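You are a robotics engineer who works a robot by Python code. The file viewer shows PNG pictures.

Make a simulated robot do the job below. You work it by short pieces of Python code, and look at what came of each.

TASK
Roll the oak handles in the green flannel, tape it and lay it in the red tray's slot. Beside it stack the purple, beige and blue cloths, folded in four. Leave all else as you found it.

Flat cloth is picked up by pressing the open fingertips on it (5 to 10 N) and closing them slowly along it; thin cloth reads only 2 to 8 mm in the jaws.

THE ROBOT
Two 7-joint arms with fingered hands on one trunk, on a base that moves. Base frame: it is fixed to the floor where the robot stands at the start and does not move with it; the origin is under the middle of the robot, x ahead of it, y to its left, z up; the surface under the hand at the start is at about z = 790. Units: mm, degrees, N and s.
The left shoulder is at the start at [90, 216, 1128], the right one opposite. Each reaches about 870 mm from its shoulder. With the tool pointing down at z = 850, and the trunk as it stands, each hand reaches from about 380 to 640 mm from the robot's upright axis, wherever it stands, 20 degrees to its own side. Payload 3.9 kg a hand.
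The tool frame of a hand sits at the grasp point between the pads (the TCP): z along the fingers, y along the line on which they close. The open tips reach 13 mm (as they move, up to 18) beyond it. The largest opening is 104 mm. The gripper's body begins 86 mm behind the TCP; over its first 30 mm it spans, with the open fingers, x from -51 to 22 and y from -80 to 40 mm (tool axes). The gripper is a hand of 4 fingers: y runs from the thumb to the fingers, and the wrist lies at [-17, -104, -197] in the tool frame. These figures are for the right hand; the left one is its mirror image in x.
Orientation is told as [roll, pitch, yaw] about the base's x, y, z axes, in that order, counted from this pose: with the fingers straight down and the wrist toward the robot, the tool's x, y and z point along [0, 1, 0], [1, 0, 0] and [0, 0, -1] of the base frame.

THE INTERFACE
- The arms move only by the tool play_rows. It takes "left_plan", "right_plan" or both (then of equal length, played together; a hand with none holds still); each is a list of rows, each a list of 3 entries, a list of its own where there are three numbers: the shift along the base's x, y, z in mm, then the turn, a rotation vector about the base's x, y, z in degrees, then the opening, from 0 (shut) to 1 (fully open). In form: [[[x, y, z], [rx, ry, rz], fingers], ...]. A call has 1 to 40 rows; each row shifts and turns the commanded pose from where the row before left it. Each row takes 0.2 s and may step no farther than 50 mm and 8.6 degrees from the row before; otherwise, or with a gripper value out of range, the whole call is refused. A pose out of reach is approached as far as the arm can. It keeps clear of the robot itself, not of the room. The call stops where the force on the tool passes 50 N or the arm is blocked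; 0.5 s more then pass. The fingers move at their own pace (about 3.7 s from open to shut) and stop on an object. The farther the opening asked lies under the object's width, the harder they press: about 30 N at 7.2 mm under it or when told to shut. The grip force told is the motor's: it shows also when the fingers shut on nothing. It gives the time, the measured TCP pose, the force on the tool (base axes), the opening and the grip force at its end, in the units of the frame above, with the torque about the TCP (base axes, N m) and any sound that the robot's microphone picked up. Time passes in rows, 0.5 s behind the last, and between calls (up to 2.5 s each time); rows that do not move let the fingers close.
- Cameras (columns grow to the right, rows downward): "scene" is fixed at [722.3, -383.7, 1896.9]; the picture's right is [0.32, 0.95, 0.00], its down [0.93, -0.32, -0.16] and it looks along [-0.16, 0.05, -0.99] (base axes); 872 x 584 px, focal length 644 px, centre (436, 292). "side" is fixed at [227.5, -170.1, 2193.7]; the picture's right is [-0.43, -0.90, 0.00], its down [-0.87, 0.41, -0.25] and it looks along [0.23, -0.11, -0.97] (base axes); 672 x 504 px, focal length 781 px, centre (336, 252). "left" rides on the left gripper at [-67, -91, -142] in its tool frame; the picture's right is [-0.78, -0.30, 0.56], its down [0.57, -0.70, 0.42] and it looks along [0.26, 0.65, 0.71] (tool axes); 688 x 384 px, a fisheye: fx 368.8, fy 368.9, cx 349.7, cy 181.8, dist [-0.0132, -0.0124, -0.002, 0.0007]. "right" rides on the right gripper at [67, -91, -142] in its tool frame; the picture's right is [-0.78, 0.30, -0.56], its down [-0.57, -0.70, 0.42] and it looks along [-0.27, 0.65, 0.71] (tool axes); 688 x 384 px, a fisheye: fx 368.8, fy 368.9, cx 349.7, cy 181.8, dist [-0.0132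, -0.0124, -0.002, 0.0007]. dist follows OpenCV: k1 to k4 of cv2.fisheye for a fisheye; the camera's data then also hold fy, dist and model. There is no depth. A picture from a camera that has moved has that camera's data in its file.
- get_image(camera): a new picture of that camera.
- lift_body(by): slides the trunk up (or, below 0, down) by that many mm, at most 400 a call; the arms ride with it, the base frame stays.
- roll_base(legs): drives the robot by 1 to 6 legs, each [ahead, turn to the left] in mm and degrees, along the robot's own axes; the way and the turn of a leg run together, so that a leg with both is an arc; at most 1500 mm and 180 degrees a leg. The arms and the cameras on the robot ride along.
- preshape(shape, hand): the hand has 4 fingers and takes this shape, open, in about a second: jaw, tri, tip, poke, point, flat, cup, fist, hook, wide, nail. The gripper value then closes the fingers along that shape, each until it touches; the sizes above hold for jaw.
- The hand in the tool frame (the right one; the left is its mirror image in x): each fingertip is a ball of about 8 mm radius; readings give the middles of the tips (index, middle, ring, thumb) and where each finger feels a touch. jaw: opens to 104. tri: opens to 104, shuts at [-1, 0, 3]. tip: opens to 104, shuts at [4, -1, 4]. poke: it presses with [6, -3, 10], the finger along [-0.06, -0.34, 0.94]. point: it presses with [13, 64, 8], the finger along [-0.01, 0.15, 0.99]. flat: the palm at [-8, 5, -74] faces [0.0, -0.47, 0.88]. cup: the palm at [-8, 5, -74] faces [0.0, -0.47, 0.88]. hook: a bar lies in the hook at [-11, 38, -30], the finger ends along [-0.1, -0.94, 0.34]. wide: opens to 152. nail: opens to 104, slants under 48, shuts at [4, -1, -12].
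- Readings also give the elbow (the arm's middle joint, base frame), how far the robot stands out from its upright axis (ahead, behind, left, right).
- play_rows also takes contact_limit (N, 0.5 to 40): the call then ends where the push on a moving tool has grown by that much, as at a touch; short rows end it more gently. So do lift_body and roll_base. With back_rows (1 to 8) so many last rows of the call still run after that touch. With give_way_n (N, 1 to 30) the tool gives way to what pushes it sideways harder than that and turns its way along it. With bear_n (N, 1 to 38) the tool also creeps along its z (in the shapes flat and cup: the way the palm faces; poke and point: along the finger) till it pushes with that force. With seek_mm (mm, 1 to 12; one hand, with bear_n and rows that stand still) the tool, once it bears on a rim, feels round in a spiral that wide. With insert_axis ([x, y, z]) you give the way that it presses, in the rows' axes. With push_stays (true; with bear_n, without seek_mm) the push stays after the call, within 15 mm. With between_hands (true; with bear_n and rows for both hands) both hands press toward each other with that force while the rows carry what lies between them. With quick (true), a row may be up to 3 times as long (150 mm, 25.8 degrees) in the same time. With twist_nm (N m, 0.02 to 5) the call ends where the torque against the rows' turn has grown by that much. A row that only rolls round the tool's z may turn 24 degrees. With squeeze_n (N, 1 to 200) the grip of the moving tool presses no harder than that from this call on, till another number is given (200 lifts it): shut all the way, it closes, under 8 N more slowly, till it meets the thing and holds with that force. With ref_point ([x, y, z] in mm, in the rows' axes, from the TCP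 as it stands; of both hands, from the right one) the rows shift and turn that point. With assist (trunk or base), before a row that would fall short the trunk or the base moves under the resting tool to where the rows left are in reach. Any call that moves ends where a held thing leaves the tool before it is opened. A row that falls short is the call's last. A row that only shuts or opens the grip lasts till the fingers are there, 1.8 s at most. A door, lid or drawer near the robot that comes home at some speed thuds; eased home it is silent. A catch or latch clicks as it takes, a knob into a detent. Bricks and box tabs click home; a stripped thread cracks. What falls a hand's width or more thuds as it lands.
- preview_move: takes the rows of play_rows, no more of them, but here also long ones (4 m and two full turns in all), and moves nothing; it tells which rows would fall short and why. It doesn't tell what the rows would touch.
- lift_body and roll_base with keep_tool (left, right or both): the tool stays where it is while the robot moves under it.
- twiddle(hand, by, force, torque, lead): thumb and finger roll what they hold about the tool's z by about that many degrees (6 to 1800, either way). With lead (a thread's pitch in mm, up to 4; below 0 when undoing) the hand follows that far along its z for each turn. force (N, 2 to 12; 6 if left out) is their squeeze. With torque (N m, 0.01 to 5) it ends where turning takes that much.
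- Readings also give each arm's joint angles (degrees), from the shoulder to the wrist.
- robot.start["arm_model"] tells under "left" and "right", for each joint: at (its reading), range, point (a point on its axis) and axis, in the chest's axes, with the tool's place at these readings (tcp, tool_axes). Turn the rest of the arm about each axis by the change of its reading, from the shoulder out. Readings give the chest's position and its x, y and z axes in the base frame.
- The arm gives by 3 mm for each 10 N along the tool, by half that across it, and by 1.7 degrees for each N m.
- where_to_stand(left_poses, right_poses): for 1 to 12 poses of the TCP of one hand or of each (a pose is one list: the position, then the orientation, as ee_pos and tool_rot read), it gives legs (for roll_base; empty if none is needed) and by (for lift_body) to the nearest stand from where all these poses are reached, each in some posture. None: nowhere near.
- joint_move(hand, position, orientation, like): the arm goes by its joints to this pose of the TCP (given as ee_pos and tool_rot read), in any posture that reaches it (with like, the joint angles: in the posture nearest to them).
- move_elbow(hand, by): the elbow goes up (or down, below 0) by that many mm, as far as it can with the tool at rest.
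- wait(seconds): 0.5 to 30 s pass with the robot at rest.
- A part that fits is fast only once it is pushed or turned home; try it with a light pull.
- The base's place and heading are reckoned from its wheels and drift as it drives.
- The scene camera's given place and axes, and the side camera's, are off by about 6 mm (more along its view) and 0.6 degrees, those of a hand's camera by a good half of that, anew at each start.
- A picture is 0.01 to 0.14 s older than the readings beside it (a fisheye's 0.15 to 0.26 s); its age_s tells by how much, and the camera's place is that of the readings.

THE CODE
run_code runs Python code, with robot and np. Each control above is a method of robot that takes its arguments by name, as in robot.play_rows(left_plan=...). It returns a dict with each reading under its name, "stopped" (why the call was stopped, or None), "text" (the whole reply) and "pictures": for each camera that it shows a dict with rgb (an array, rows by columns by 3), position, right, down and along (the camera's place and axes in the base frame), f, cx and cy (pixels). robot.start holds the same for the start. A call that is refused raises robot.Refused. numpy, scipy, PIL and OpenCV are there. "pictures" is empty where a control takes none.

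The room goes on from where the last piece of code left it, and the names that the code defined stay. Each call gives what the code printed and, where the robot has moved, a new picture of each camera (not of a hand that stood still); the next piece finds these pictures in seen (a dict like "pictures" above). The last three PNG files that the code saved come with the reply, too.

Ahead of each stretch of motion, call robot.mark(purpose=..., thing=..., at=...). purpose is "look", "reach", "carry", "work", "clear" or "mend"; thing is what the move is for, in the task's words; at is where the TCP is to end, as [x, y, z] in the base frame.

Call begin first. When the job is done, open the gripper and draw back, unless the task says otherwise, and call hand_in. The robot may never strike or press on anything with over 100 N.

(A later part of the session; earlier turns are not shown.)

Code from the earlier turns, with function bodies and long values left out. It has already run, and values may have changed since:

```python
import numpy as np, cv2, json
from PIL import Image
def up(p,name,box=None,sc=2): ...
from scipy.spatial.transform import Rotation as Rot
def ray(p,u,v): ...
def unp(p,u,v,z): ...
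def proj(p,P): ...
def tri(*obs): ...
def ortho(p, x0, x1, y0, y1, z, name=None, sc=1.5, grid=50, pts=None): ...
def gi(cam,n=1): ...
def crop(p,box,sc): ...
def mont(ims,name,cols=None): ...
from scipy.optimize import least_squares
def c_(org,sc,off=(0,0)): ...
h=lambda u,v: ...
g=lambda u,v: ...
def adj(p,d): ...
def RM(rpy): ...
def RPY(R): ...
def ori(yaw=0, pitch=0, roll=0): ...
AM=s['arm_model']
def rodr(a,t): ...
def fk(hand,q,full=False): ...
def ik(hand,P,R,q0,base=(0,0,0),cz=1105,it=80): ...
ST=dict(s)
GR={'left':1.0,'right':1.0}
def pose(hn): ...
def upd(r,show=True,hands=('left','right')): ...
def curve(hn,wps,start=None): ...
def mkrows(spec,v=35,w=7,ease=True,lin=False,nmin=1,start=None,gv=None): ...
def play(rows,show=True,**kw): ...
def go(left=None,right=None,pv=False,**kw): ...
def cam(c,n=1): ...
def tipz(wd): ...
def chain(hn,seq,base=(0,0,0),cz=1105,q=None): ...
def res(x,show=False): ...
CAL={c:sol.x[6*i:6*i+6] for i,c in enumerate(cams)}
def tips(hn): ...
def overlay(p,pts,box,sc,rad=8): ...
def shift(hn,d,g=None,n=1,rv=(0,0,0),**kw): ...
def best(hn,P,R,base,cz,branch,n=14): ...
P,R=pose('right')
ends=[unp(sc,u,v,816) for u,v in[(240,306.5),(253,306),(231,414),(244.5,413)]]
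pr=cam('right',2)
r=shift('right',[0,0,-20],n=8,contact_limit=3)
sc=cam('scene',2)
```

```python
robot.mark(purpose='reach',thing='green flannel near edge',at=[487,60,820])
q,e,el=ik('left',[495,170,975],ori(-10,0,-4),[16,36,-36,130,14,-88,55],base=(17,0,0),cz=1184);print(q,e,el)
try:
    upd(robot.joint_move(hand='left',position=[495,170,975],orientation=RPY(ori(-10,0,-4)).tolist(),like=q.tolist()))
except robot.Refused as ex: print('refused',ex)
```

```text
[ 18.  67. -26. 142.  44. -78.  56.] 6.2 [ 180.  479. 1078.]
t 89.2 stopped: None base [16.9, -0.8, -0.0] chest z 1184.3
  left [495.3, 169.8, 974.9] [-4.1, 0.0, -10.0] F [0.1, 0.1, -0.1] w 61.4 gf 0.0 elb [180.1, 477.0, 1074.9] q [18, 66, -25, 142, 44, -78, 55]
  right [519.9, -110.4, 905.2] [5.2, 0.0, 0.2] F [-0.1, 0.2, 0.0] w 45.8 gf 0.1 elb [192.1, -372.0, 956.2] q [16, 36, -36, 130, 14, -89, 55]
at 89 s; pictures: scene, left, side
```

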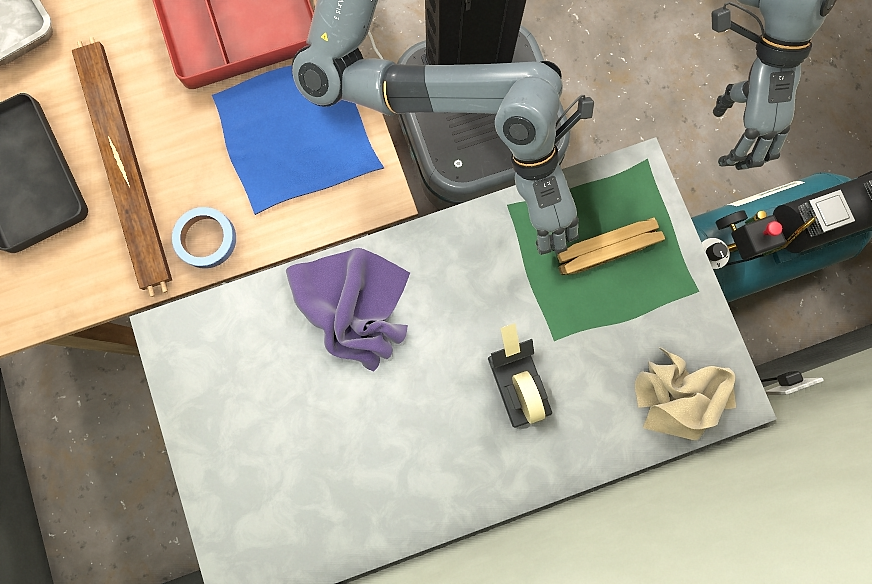

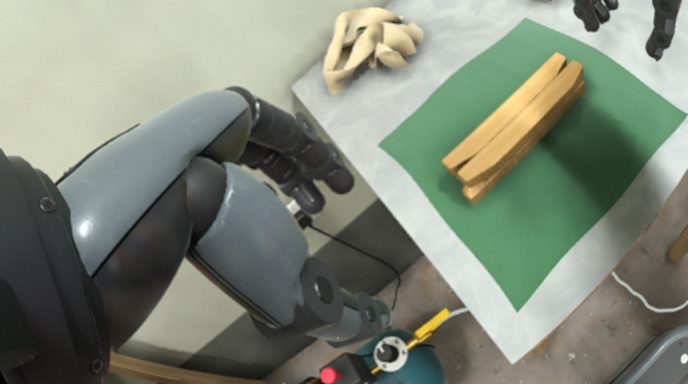

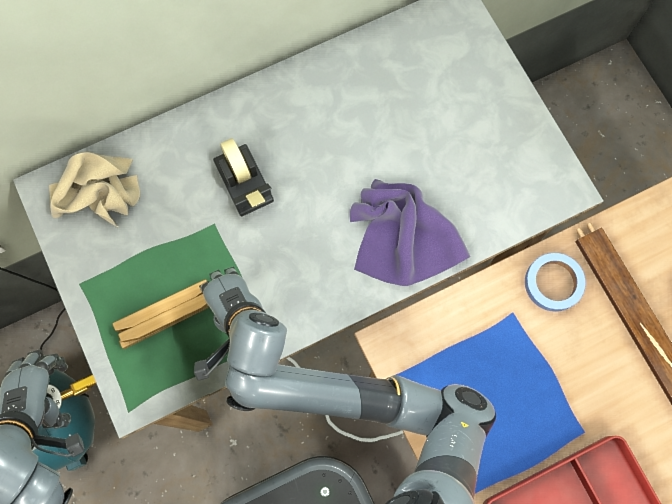

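```python
ortho(pr,540,630,-120,100,864.2,'c.png',sc=4,grid=10)
FULL={'left':103.,'right':152.}
def gw(hn,W): return float(np.clip(W/FULL[hn],0,1))
RL=ori(-10,0,-4);RR=ori(10,0,4)
WL=[([490,85,900],RL,gw('left',40)),([488,60,835],RL,gw('left',32))]
WR=[([498,-102,875],RR,gw('right',36)),([488,-96,835],RR,gw('right',32))]
go(left=WL,right=WR,pv=True)
```

```text
7 rows: every row is in reach
left fingertips at the last pose, as now bent (base frame): [[523.0, 44.0, 832.0], [528.0, 64.0, 830.0], [532.0, 86.0, 833.0], [448.0, 67.0, 832.0]]
right fingertips at the last pose, as now bent (base frame): [[516.0, -81.0, 832.0], [519.0, -101.0, 830.0], [524.0, -122.0, 832.0], [456.0, -101.0, 832.0]]
at 89 s; pictures: scene, side, c.png
```

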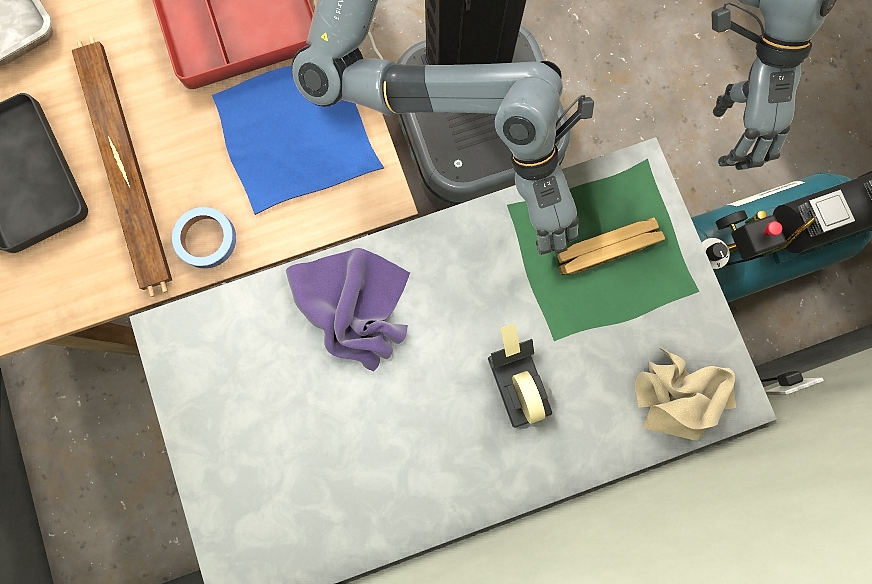

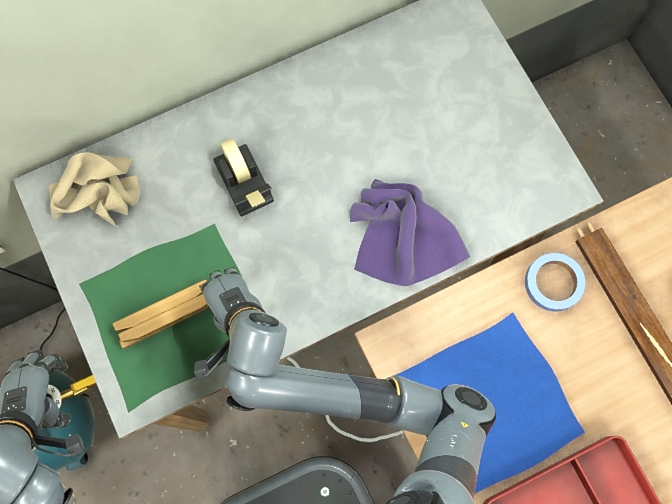

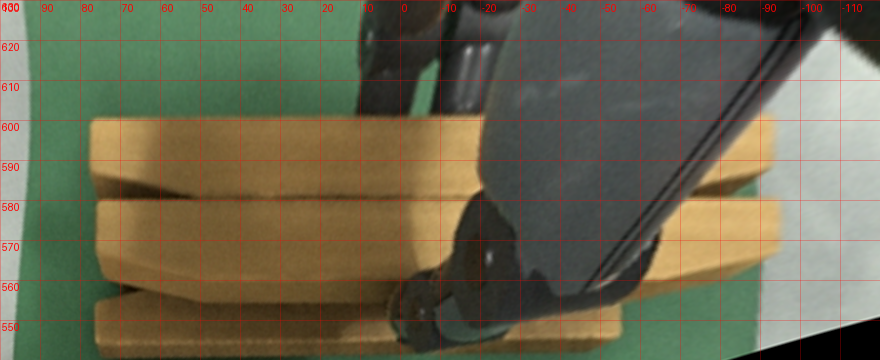

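```python
r=go(left=WL,right=WR);print(r['left_fingertips'],r['right_fingertips'])
pr=cam('right',2);pl=cam('left',2)
ortho(pr,420,640,-170,140,802,'r.png',sc=3,grid=20,pts=tips('right'));ortho(pl,420,640,-170,140,802,'l.png',sc=3,grid=20,pts=tips('left'))
mont([Image.open('l.png'),Image.open('r.png')],'a.png');import os;os.remove('l.png');os.remove('r.png')
```

```text
t 91.0 stopped: None base [16.9, -0.8, -0.0] chest z 1184.3
  left [487.3, 60.1, 834.3] [-4.0, 0.0, -10.1] F [0.0, 0.2, 0.0] w 32.7 gf 0.0 elb [209.9, 405.2, 991.1] q [22, 46, -57, 127, 12, -74, 65]
  right [487.9, -95.7, 835.1] [4.0, 0.2, 9.8] F [-0.3, 0.4, 0.2] w 33.1 gf 0.1 elb [151.0, -383.0, 949.0] q [8, 38, -42, 128, 9, -76, 49]
   | left joints allow a turn about the tool's z of: [240.0, -50.0]
   | right joints allow a turn about the tool's z of: [40.0, -240.0]
[[-8.5, 23.2, 4.2], [11.0, 24.9, 3.4], [31.8, 23.8, 0.2], [0.1, -24.0, 3.6]] [[9.1, 23.4, 3.6], [-11.2, 24.0, 4.7], [-33.1, 24.5, -0.3], [-0.5, -25.3, 2.7]]
at 91 s; pictures: scene, right, left, side, a.png
```

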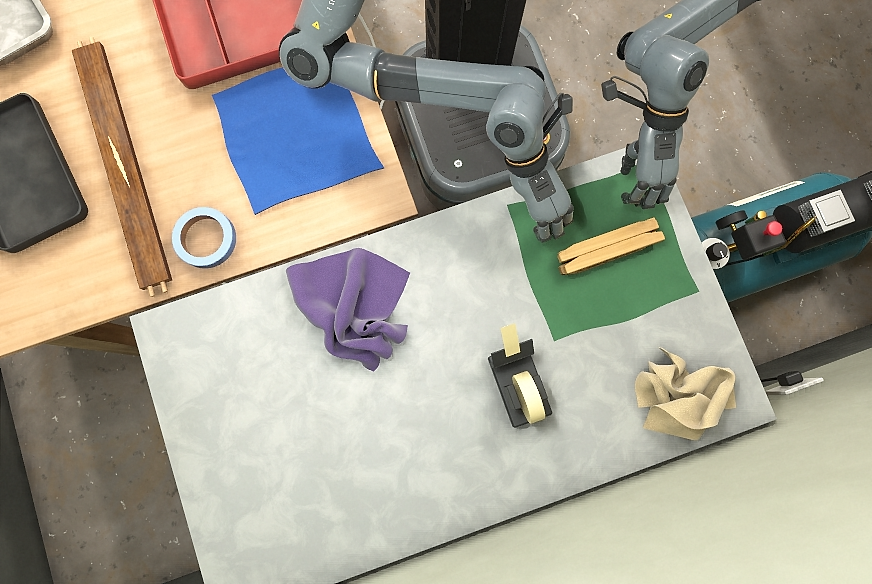

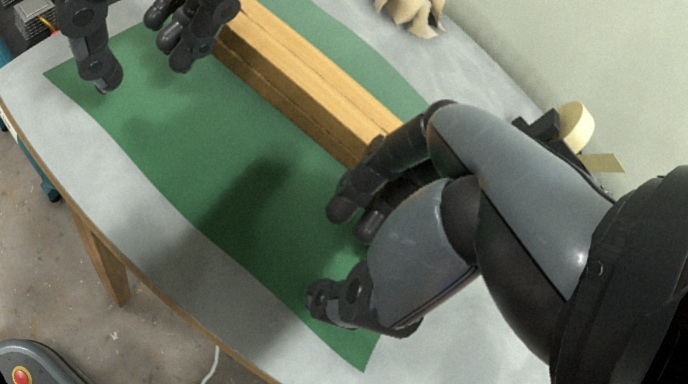

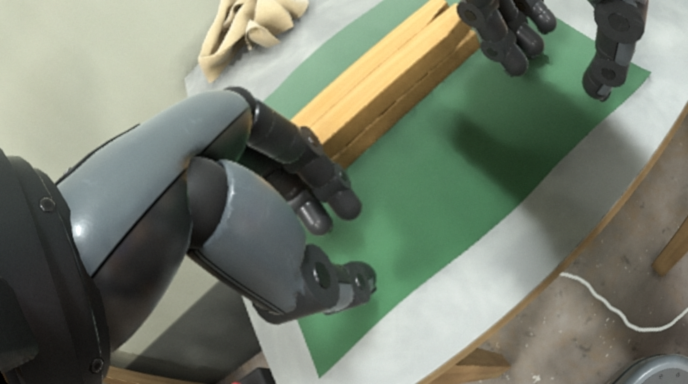

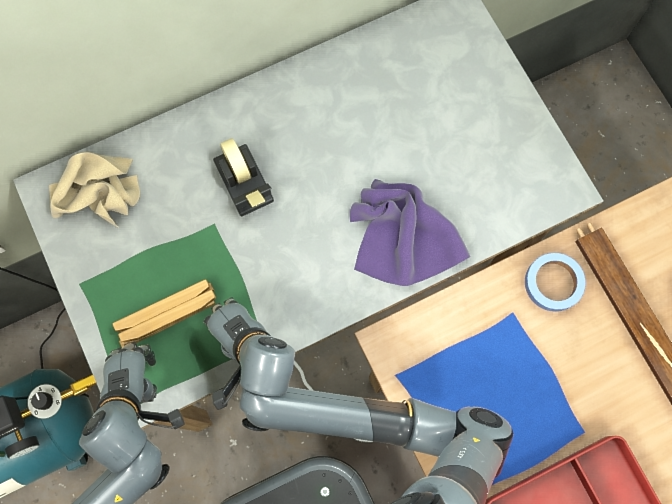

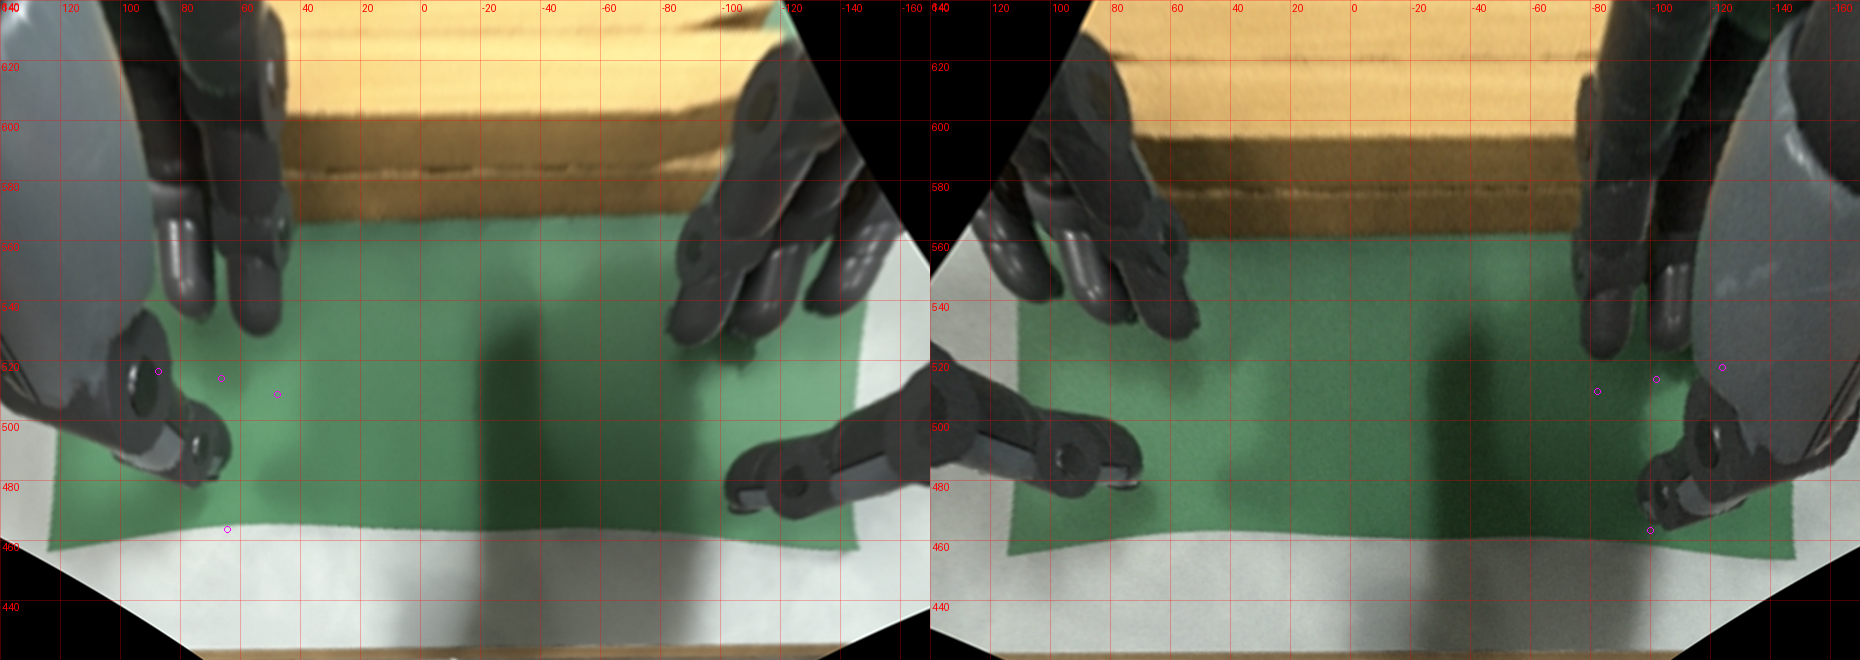

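```python
mont([crop(pl,(0,70,400,384),2.2),crop(pr,(288,70,688,384),2.2)],'a.png')
def toolcam(p,hn):
    P,R=pose(hn);q=dict(p);q['position']=R.T@(np.array(p['position'])-P)
    for k in('right','down','along'):q[k]=R.T@np.array(p[k])
    return q
tl=toolcam(pl,'left');tr=toolcam(pr,'right')
print(tl['position'],tr['position'])
print(proj(tl,np.array(ST['left_fingertips'])).round(1),proj(tr,np.array(ST['right_fingertips'])).round(1))
```

```text
[ -66.60862226  -90.3877688  -142.20000947] [  66.83317622  -90.46766848 -142.36986169]
[[355.4 212.1]
 [325.7 228.8]
 [294.8 248. ]
 [371.3 297.7]] [[344.5 210.7]
 [372.8 231. ]
 [407.8 247.7]
 [329.8 300. ]]
at 91 s; pictures: a.png
```

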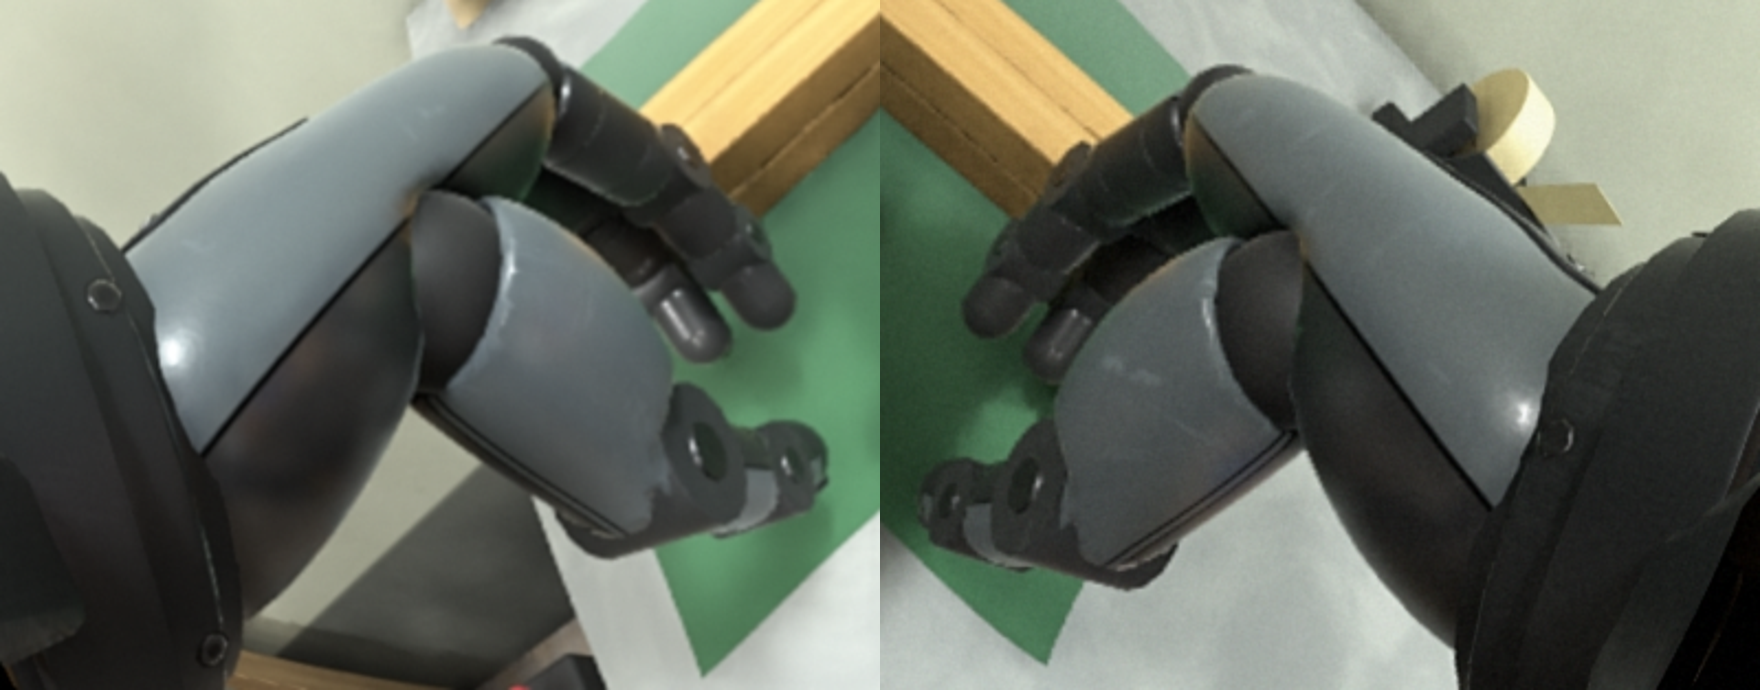

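```python
Lc=c_((0,70),2.2);Rc=c_((288,70),2.2,(880,0))
FE=[(Lc(762,297),Rc(995,305),[9,23.3,3.9]),(Lc(697,332),Rc(1055,350),[-11,24.4,4.]),(Lc(707,456),Rc(1025,490),None),(Lc(791,466),Rc(948,503),None),(Lc(548,85),Rc(1196,112),None),(Lc(203,453),Rc(1494,508),None)]
X0=np.array([[9,23,4],[-11,24,4],[10,-45,-40],[8,-33,-12],[20,10,-80],[15,-60,-125.]])
def res2(x):
    cl=adj(tl,x[:6]);cr=adj(tr,x[6:12]);X=x[12:].reshape(-1,3);r=[]
    for (a,b,t),P,P0_ in zip(FE,X,X0):
        r+=list(proj(cl,P*[-1,1,1])-a)+list(proj(cr,P)-b)
        r+=list((P-t)/1.5) if t else list((P-P0_)/12)
    r+=list(x[:3]/4)+list(x[3:6]/.35)+list(x[6:9]/4)+list(x[9:12]/.35)+[(x[8]+4)/1.5]
    return np.array(r)
so=least_squares(res2,np.r_[np.zeros(12),X0.ravel()]);print(so.x[:12].round(2),so.cost,so.x[12:].reshape(-1,3).round())
HC={'left':so.x[:6],'right':so.x[6:12]}
def hcal(p,hn):
    P,R=pose(hn);return adj(p,np.r_[R@HC[hn][:3],R@HC[hn][3:]])
def cam(c,n=1):
    p=gi(c,n)
    return adj(p,CAL[c]) if c in('scene','side') else hcal(p,c)
def O(p,*a,**k):
    ortho(p,*a,name='/tmp/_o.png',**k);return Image.open('/tmp/_o.png').copy()
mont([O(hcal(pl,'left'),420,600,-170,140,806,sc=3,grid=20,pts=tips('left')),O(hcal(pr,'right'),420,600,-170,140,806,sc=3,grid=20,pts=tips('right'))],'a.png')
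```

```text
[-0.57 -4.56  4.79  0.04  0.02  0.29 -0.91 -0.04 -3.48  0.08  0.05  0.33] 22.556134837036975 [[   9.   24.    4.]
 [ -11.   25.    4.]
 [  18.  -44.  -56.]
 [  22.  -46.  -43.]
 [  18.   25.  -74.]
 [   6.  -57. -118.]]
at 91 s; pictures: _o.png, a.png
```

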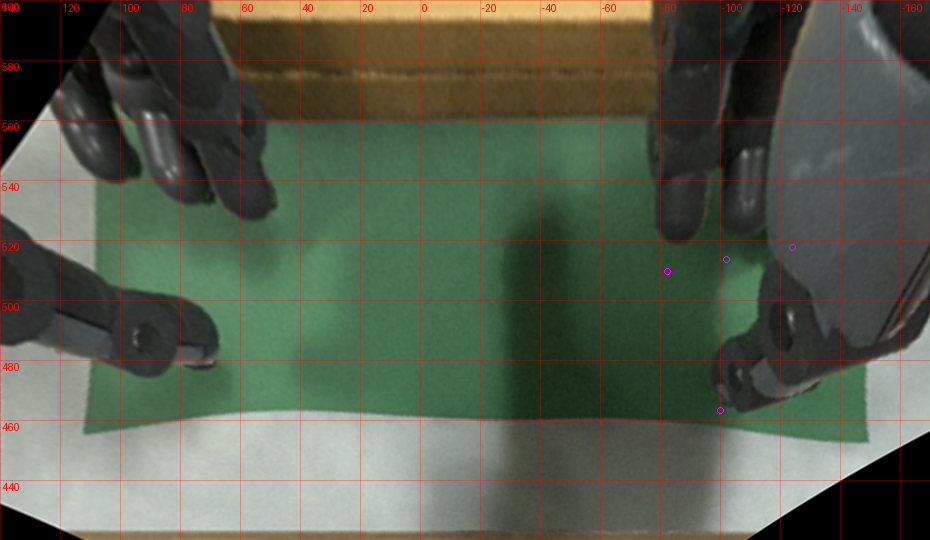

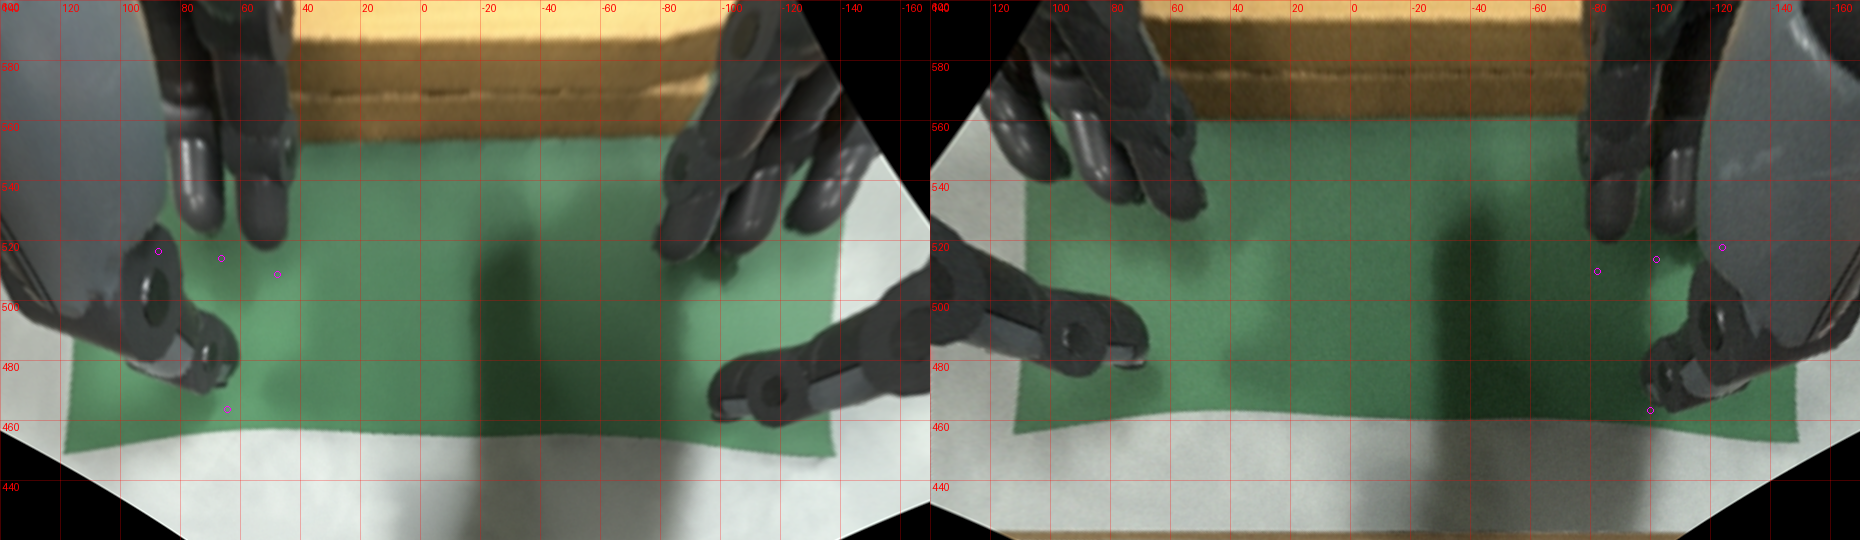

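```python
def O(p,*a,**k):
    buf={};sv=Image.Image.save
    try:
        Image.Image.save=lambda self,n,*x,**y: buf.__setitem__('i',self.copy())
        ortho(p,*a,name='x',**k)
    finally: Image.Image.save=sv
    return buf['i']
Z3=[0,0,0]
def still(hs,n): return {hn+'_plan':[[Z3,Z3,GR[hn]]]*n for hn in hs}
def pinch(hs,W,keep=0.0,bear=6,sq=20,step=4):
    # keep=+1: fingers stay put, thumb travels; -1: thumb stays put
    rows={}
    Ws=list(np.arange(W-step,11.9,-step))+[0]
    for hn in hs:
        P,R=pose(hn);d=R[:,1].copy();d[2]=0;d/=np.linalg.norm(d);rr=[];prev=W
        k=keep[hn] if isinstance(keep,dict) else keep
        for w_ in Ws[:-1]:
            rr.append([(d*k*(prev-w_)/2).tolist(),Z3,gw(hn,w_)]);prev=w_
        for i in range(3): rr.append([(d*k*(prev-3)/6).tolist(),Z3,0.0])
        rr+=[[Z3,Z3,0.0]]*3
        rows[hn+'_plan']=rr
    return play(rows,bear_n=bear,squeeze_n=sq)
robot.mark(purpose='reach',thing='green flannel near edge',at=[490,-96,818])
go(left=[([489.5,60,819],RL,None)],right=[([490.5,-96,822],RR,None)],v=8,show=False)
r=play(still(['left','right'],7),bear_n=6)
```

```text
t 94.2 stopped: None base [16.9, -0.8, -0.0] chest z 1183.4
  left [490.2, 59.8, 813.1] [-3.9, -0.6, -10.2] F [1.2, 0.8, 7.7] w 32.2 gf 0.2 elb [206.8, 403.0, 987.0] q [22, 45, -59, 124, 9, -71, 66]
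  right [490.9, -95.2, 817.2] [3.8, -0.5, 10.1] F [0.1, -0.5, 7.3] w 29.9 gf 0.0 elb [146.9, -381.0, 946.1] q [7, 37, -43, 125, 7, -72, 49]
   | left_mean force: [0.38, 0.34, 3.75]
   | left_touch: [-, [16.2, 21.1, 12.1], -, -]
   | right_mean force: [0.43, -0.06, 4.1]
   | right_touch: [-, [-15.6, 20.6, 12.8], -, -]
   | left joints allow a turn about the tool's z of: [240.0, -40.0]
   | right joints allow a turn about the tool's z of: [40.0, -240.0]
at 94 s; pictures: scene, right, left, side
```

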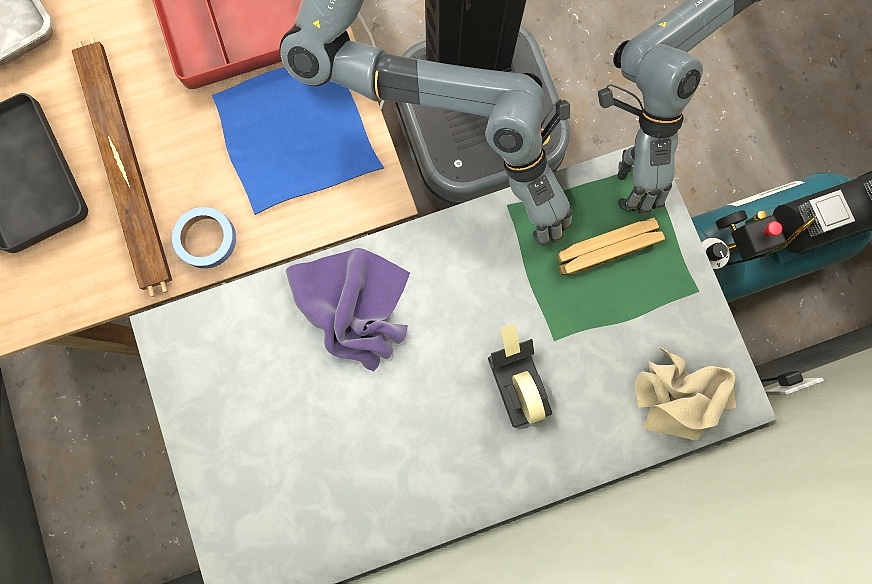

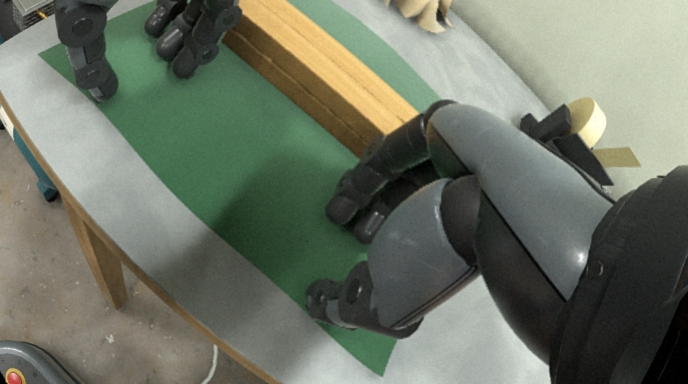

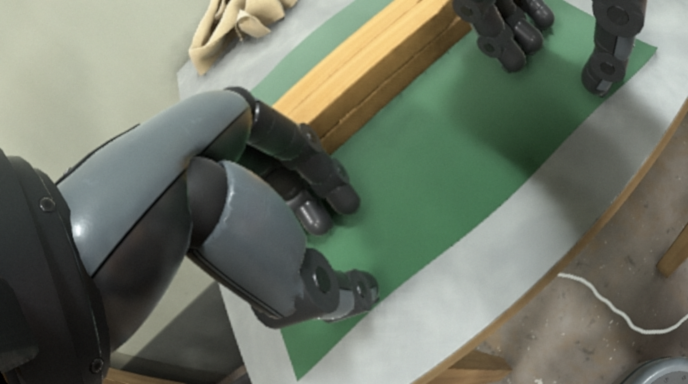

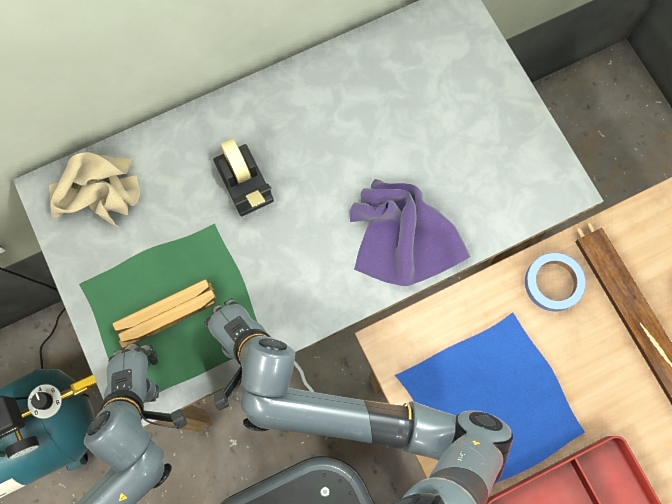

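```python
print(ST['left_moment'],ST['right_moment'])
RL=ori(-10,-1.8,-2.5);RR=ori(10,-1.8,2.5)
rv=lambda a,b:Rot.from_matrix(a@b.T).as_rotvec(degrees=True)
rl=rv(RL,ori(-10,0,-4));rr=rv(RR,ori(10,0,4))
r=play({'left_plan':[[Z3,(rl/2).tolist(),GR['left']]]*2+[[Z3,Z3,GR['left']]]*4,'right_plan':[[Z3,(rr/2).tolist(),GR['right']]]*2+[[Z3,Z3,GR['right']]]*4},bear_n=8)
print(ST['left_moment'],ST['right_moment'])
```

```text
[0.06, -0.12, -0.01] [-0.03, -0.09, -0.03]
t 95.9 stopped: None base [17.0, -0.8, -0.0] chest z 1183.3
  left [489.3, 59.3, 813.2] [-2.5, -1.7, -9.7] F [-0.3, 1.1, 8.8] w 33.1 gf 0.0 elb [207.1, 401.0, 984.9] q [22, 45, -60, 124, 6, -72, 67]
  right [489.9, -94.9, 817.4] [2.6, -1.7, 10.1] F [1.1, -0.9, 6.9] w 32.0 gf 0.0 elb [144.1, -381.0, 946.0] q [7, 37, -44, 125, 5, -72, 49]
   | left_mean force: [-0.23, 0.92, 7.91]
   | left_touch: [-, -, -, [-4.3, -28.6, 13.3]]
   | right_mean force: [-0.21, -0.89, 8.45]
   | right_touch: [-, -, -, [3.8, -27.6, 12.9]]
   | left joints allow a turn about the tool's z of: [250.0, -40.0]
   | right joints allow a turn about the tool's z of: [40.0, -250.0]
[0.03, 0.2, -0.04] [-0.04, 0.14, 0.03]
at 96 s; pictures: scene, side
```

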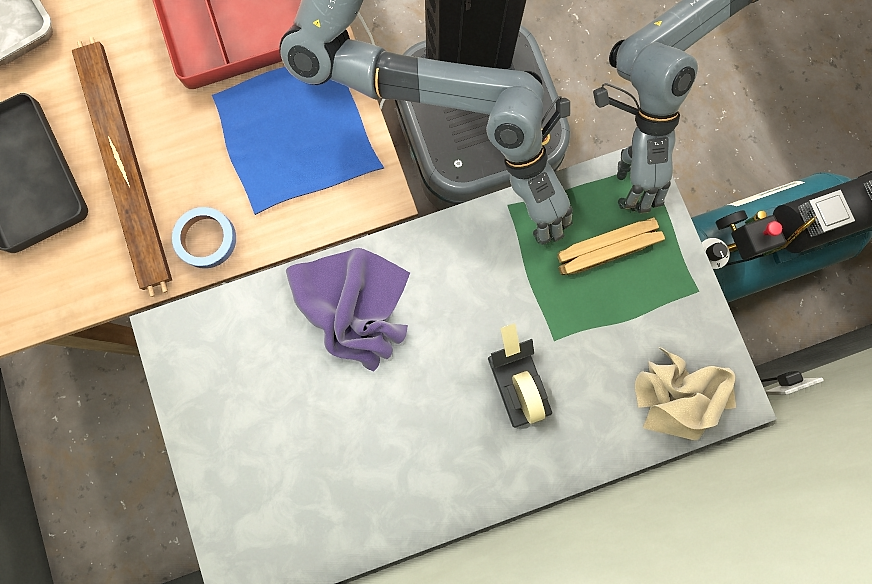

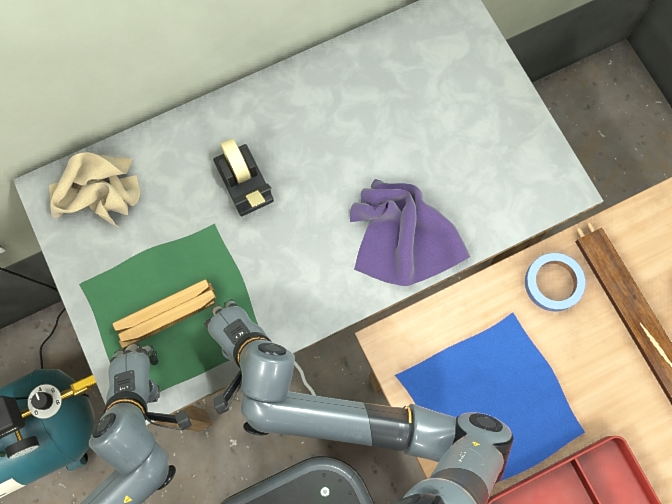

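```python
RL2=ori(-10,-0.4,-1);RR2=ori(10,-0.4,1)
rl=rv(RL2,RL);rr=rv(RR2,RR);RL,RR=RL2,RR2
r=play({'left_plan':[[Z3,rl.tolist(),GR['left']]]+[[Z3,Z3,GR['left']]]*2,'right_plan':[[Z3,rr.tolist(),GR['right']]]+[[Z3,Z3,GR['right']]]*2},bear_n=8)
print(ST['left_moment'],ST['right_moment'])
r=pinch(['left','right'],32,keep=0.8,bear=7,sq=20)
pr=cam('right');pl=cam('left')
mont([crop(pl,(230,0,688,384),2),crop(pr,(0,0,458,384),2)],'a.png')
```

```text
t 97.0 stopped: None base [16.9, -0.8, -0.0] chest z 1183.3
  left [489.9, 59.1, 813.0] [-1.1, -0.6, -9.8] F [0.8, 0.9, 9.5] w 32.4 gf 0.1 elb [213.0, 397.0, 984.1] q [23, 44, -60, 123, 7, -74, 66]
  right [490.6, -94.7, 816.7] [1.1, -0.4, 10.1] F [1.4, 0.1, 7.9] w 32.9 gf 0.1 elb [150.9, -377.0, 944.9] q [8, 37, -45, 125, 5, -74, 49]
   | left_mean force: [0.47, 0.66, 8.55]
   | left_touch: [-, -, -, [-4.2, -27.0, 13.7]]
   | right_mean force: [1.35, 0.04, 7.8]
   | right_touch: [-, -, -, [4.4, -28.6, 12.6]]
   | left joints allow a turn about the tool's z of: [250.0, -40.0]
   | right joints allow a turn about the tool's z of: [30.0, -240.0]
[0.02, 0.18, -0.04] [-0.08, 0.21, -0.01]
t 99.7 stopped: None base [16.9, -0.8, -0.0] chest z 1183.3
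  left [500.5, 56.4, 811.3] [-1.1, -0.7, -9.8] F [-1.3, 0.3, 6.7] w 5.3 gf 20.0 elb [218.9, 392.1, 983.9] q [24, 43, -60, 121, 8, -73, 66]
  right [501.5, -92.6, 816.0] [1.2, -0.9, 10.2] F [-0.4, 0.0, 7.7] w 3.9 gf 19.6 elb [159.0, -373.9, 945.3] q [10, 36, -44, 123, 6, -74, 48]
   | left_mean force: [-1.29, 0.3, 7.19]
   | right_mean force: [-1.46, -0.06, 8.09]
   | left joints allow a turn about the tool's z of: [240.0, -30.0]
   | right joints allow a turn about the tool's z of: [30.0, -240.0]
at 100 s; pictures: scene, right, left, side, a.png
```

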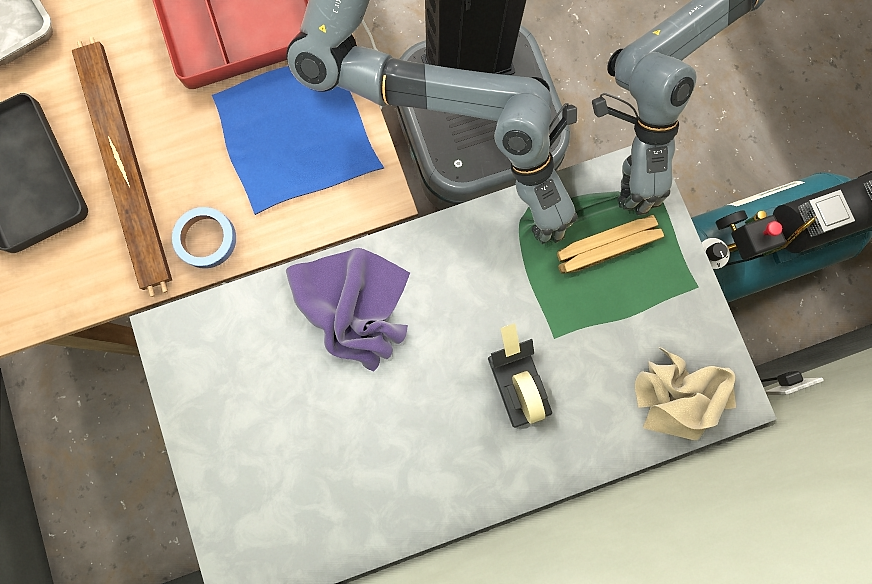

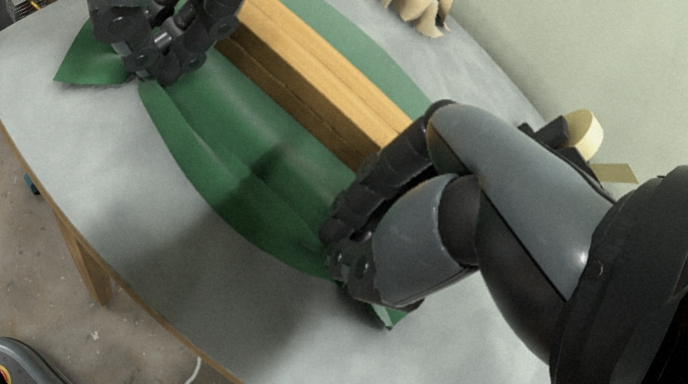

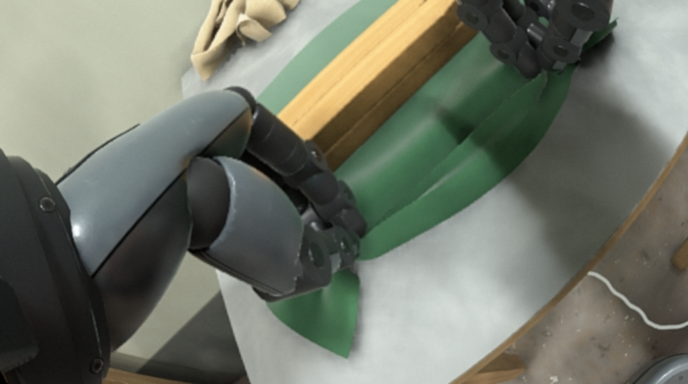

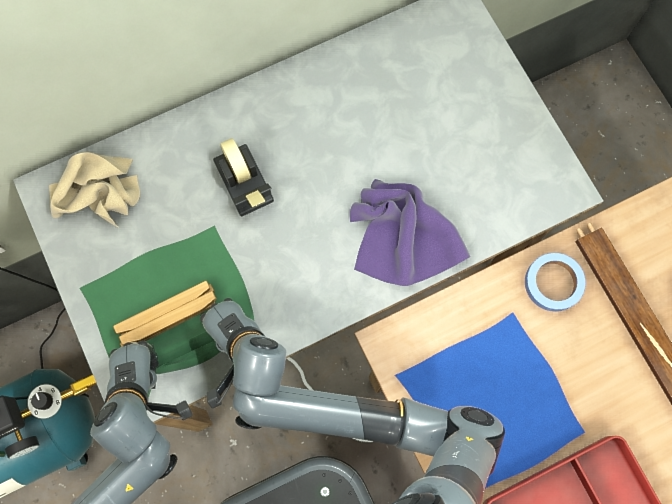

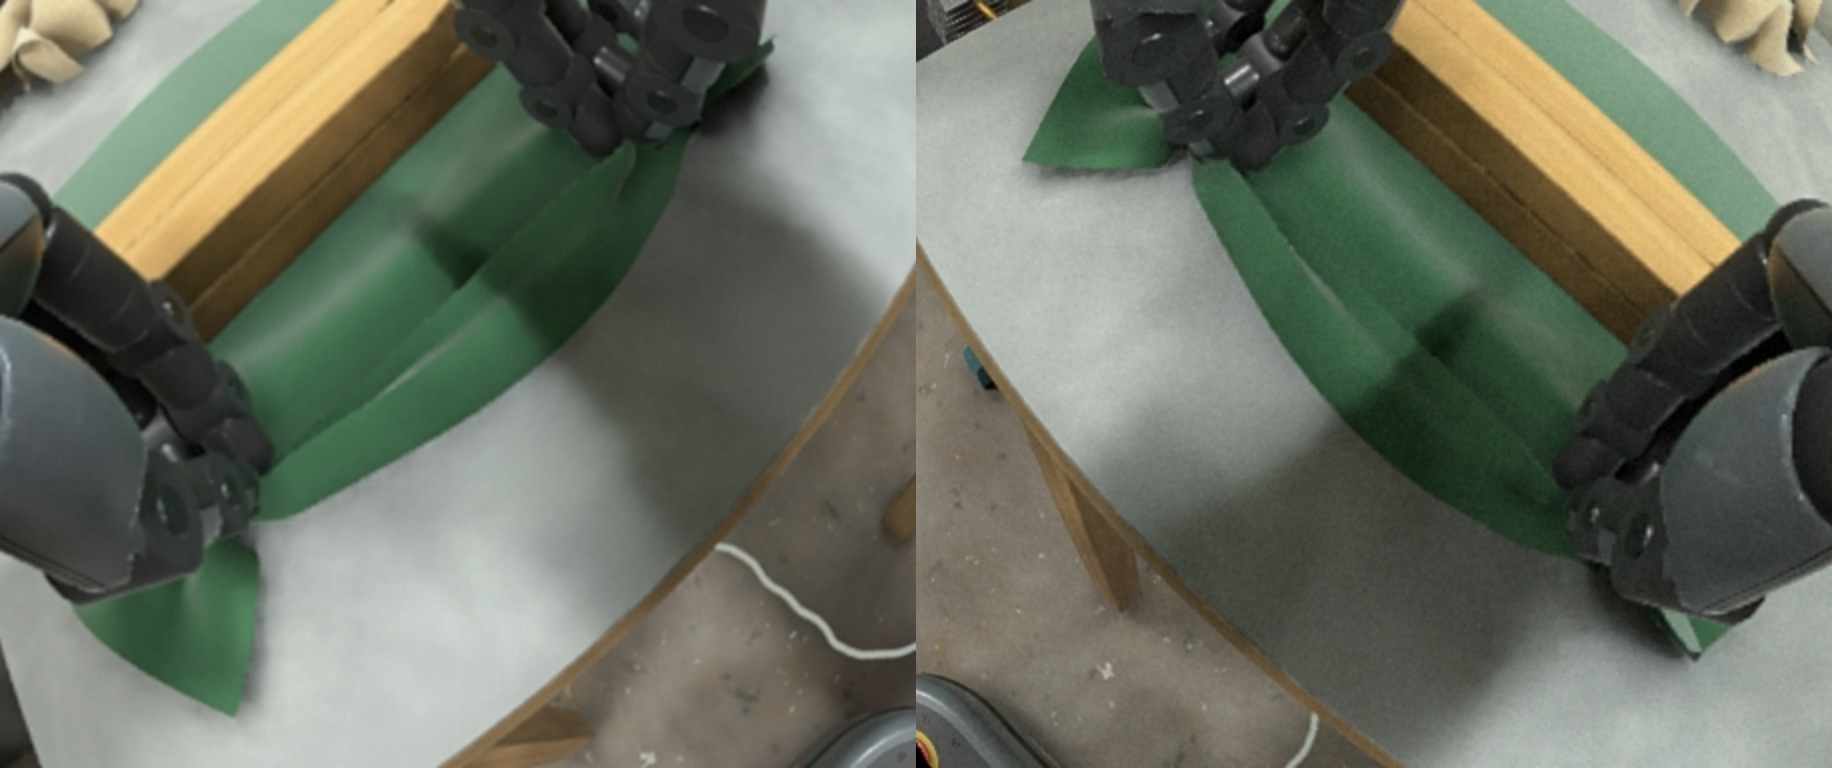

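```python
def Ry(a): return Rot.from_euler('y',a,degrees=True).as_matrix()
def Rz(a): return Rot.from_euler('z',a,degrees=True).as_matrix()
robot.mark(purpose='work',thing='green flannel near edge over the handles',at=[575,-93,858])
PL0,_=pose('left');PR0,_=pose('right')
def both(seq,base=None,**kw):
    # seq: (dx,dz,pitch,W) about PL0/PR0
    L=[(PL0+[a,0,b],Ry(c)@RL,None if W is None else gw('left',W)) for a,b,c,W in seq]
    R=[(PR0+[a,0,b],Ry(c)@RR,None if W is None else gw('right',W)) for a,b,c,W in seq]
    return go(left=L,right=R,**kw)
r=both([(3,12,2,None),(14,28,10,None)],v=6)
pr=cam('right');pl=cam('left')
mont([crop(pl,(230,0,688,384),2),crop(pr,(0,0,458,384),2)],'a.png')
```

```text
t 101.7 stopped: None base [16.9, -0.8, -0.0] chest z 1183.2
  left [515.4, 57.2, 835.0] [-2.7, 9.6, -10.2] F [-0.3, -0.3, -0.2] w 4.1 gf 20.1 elb [251.9, 380.0, 997.0] q [31, 41, -54, 119, 27, -81, 60]
  right [516.4, -93.2, 838.9] [2.8, 9.7, 10.0] F [-0.1, 0.5, -0.3] w 2.3 gf 19.7 elb [203.9, -357.9, 951.9] q [18, 33, -40, 119, 22, -86, 45]
   | left joints allow a turn about the tool's z of: [230.0, -30.0]
   | right joints allow a turn about the tool's z of: [30.0, -220.0]
at 102 s; pictures: scene, right, left, side, a.png
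```

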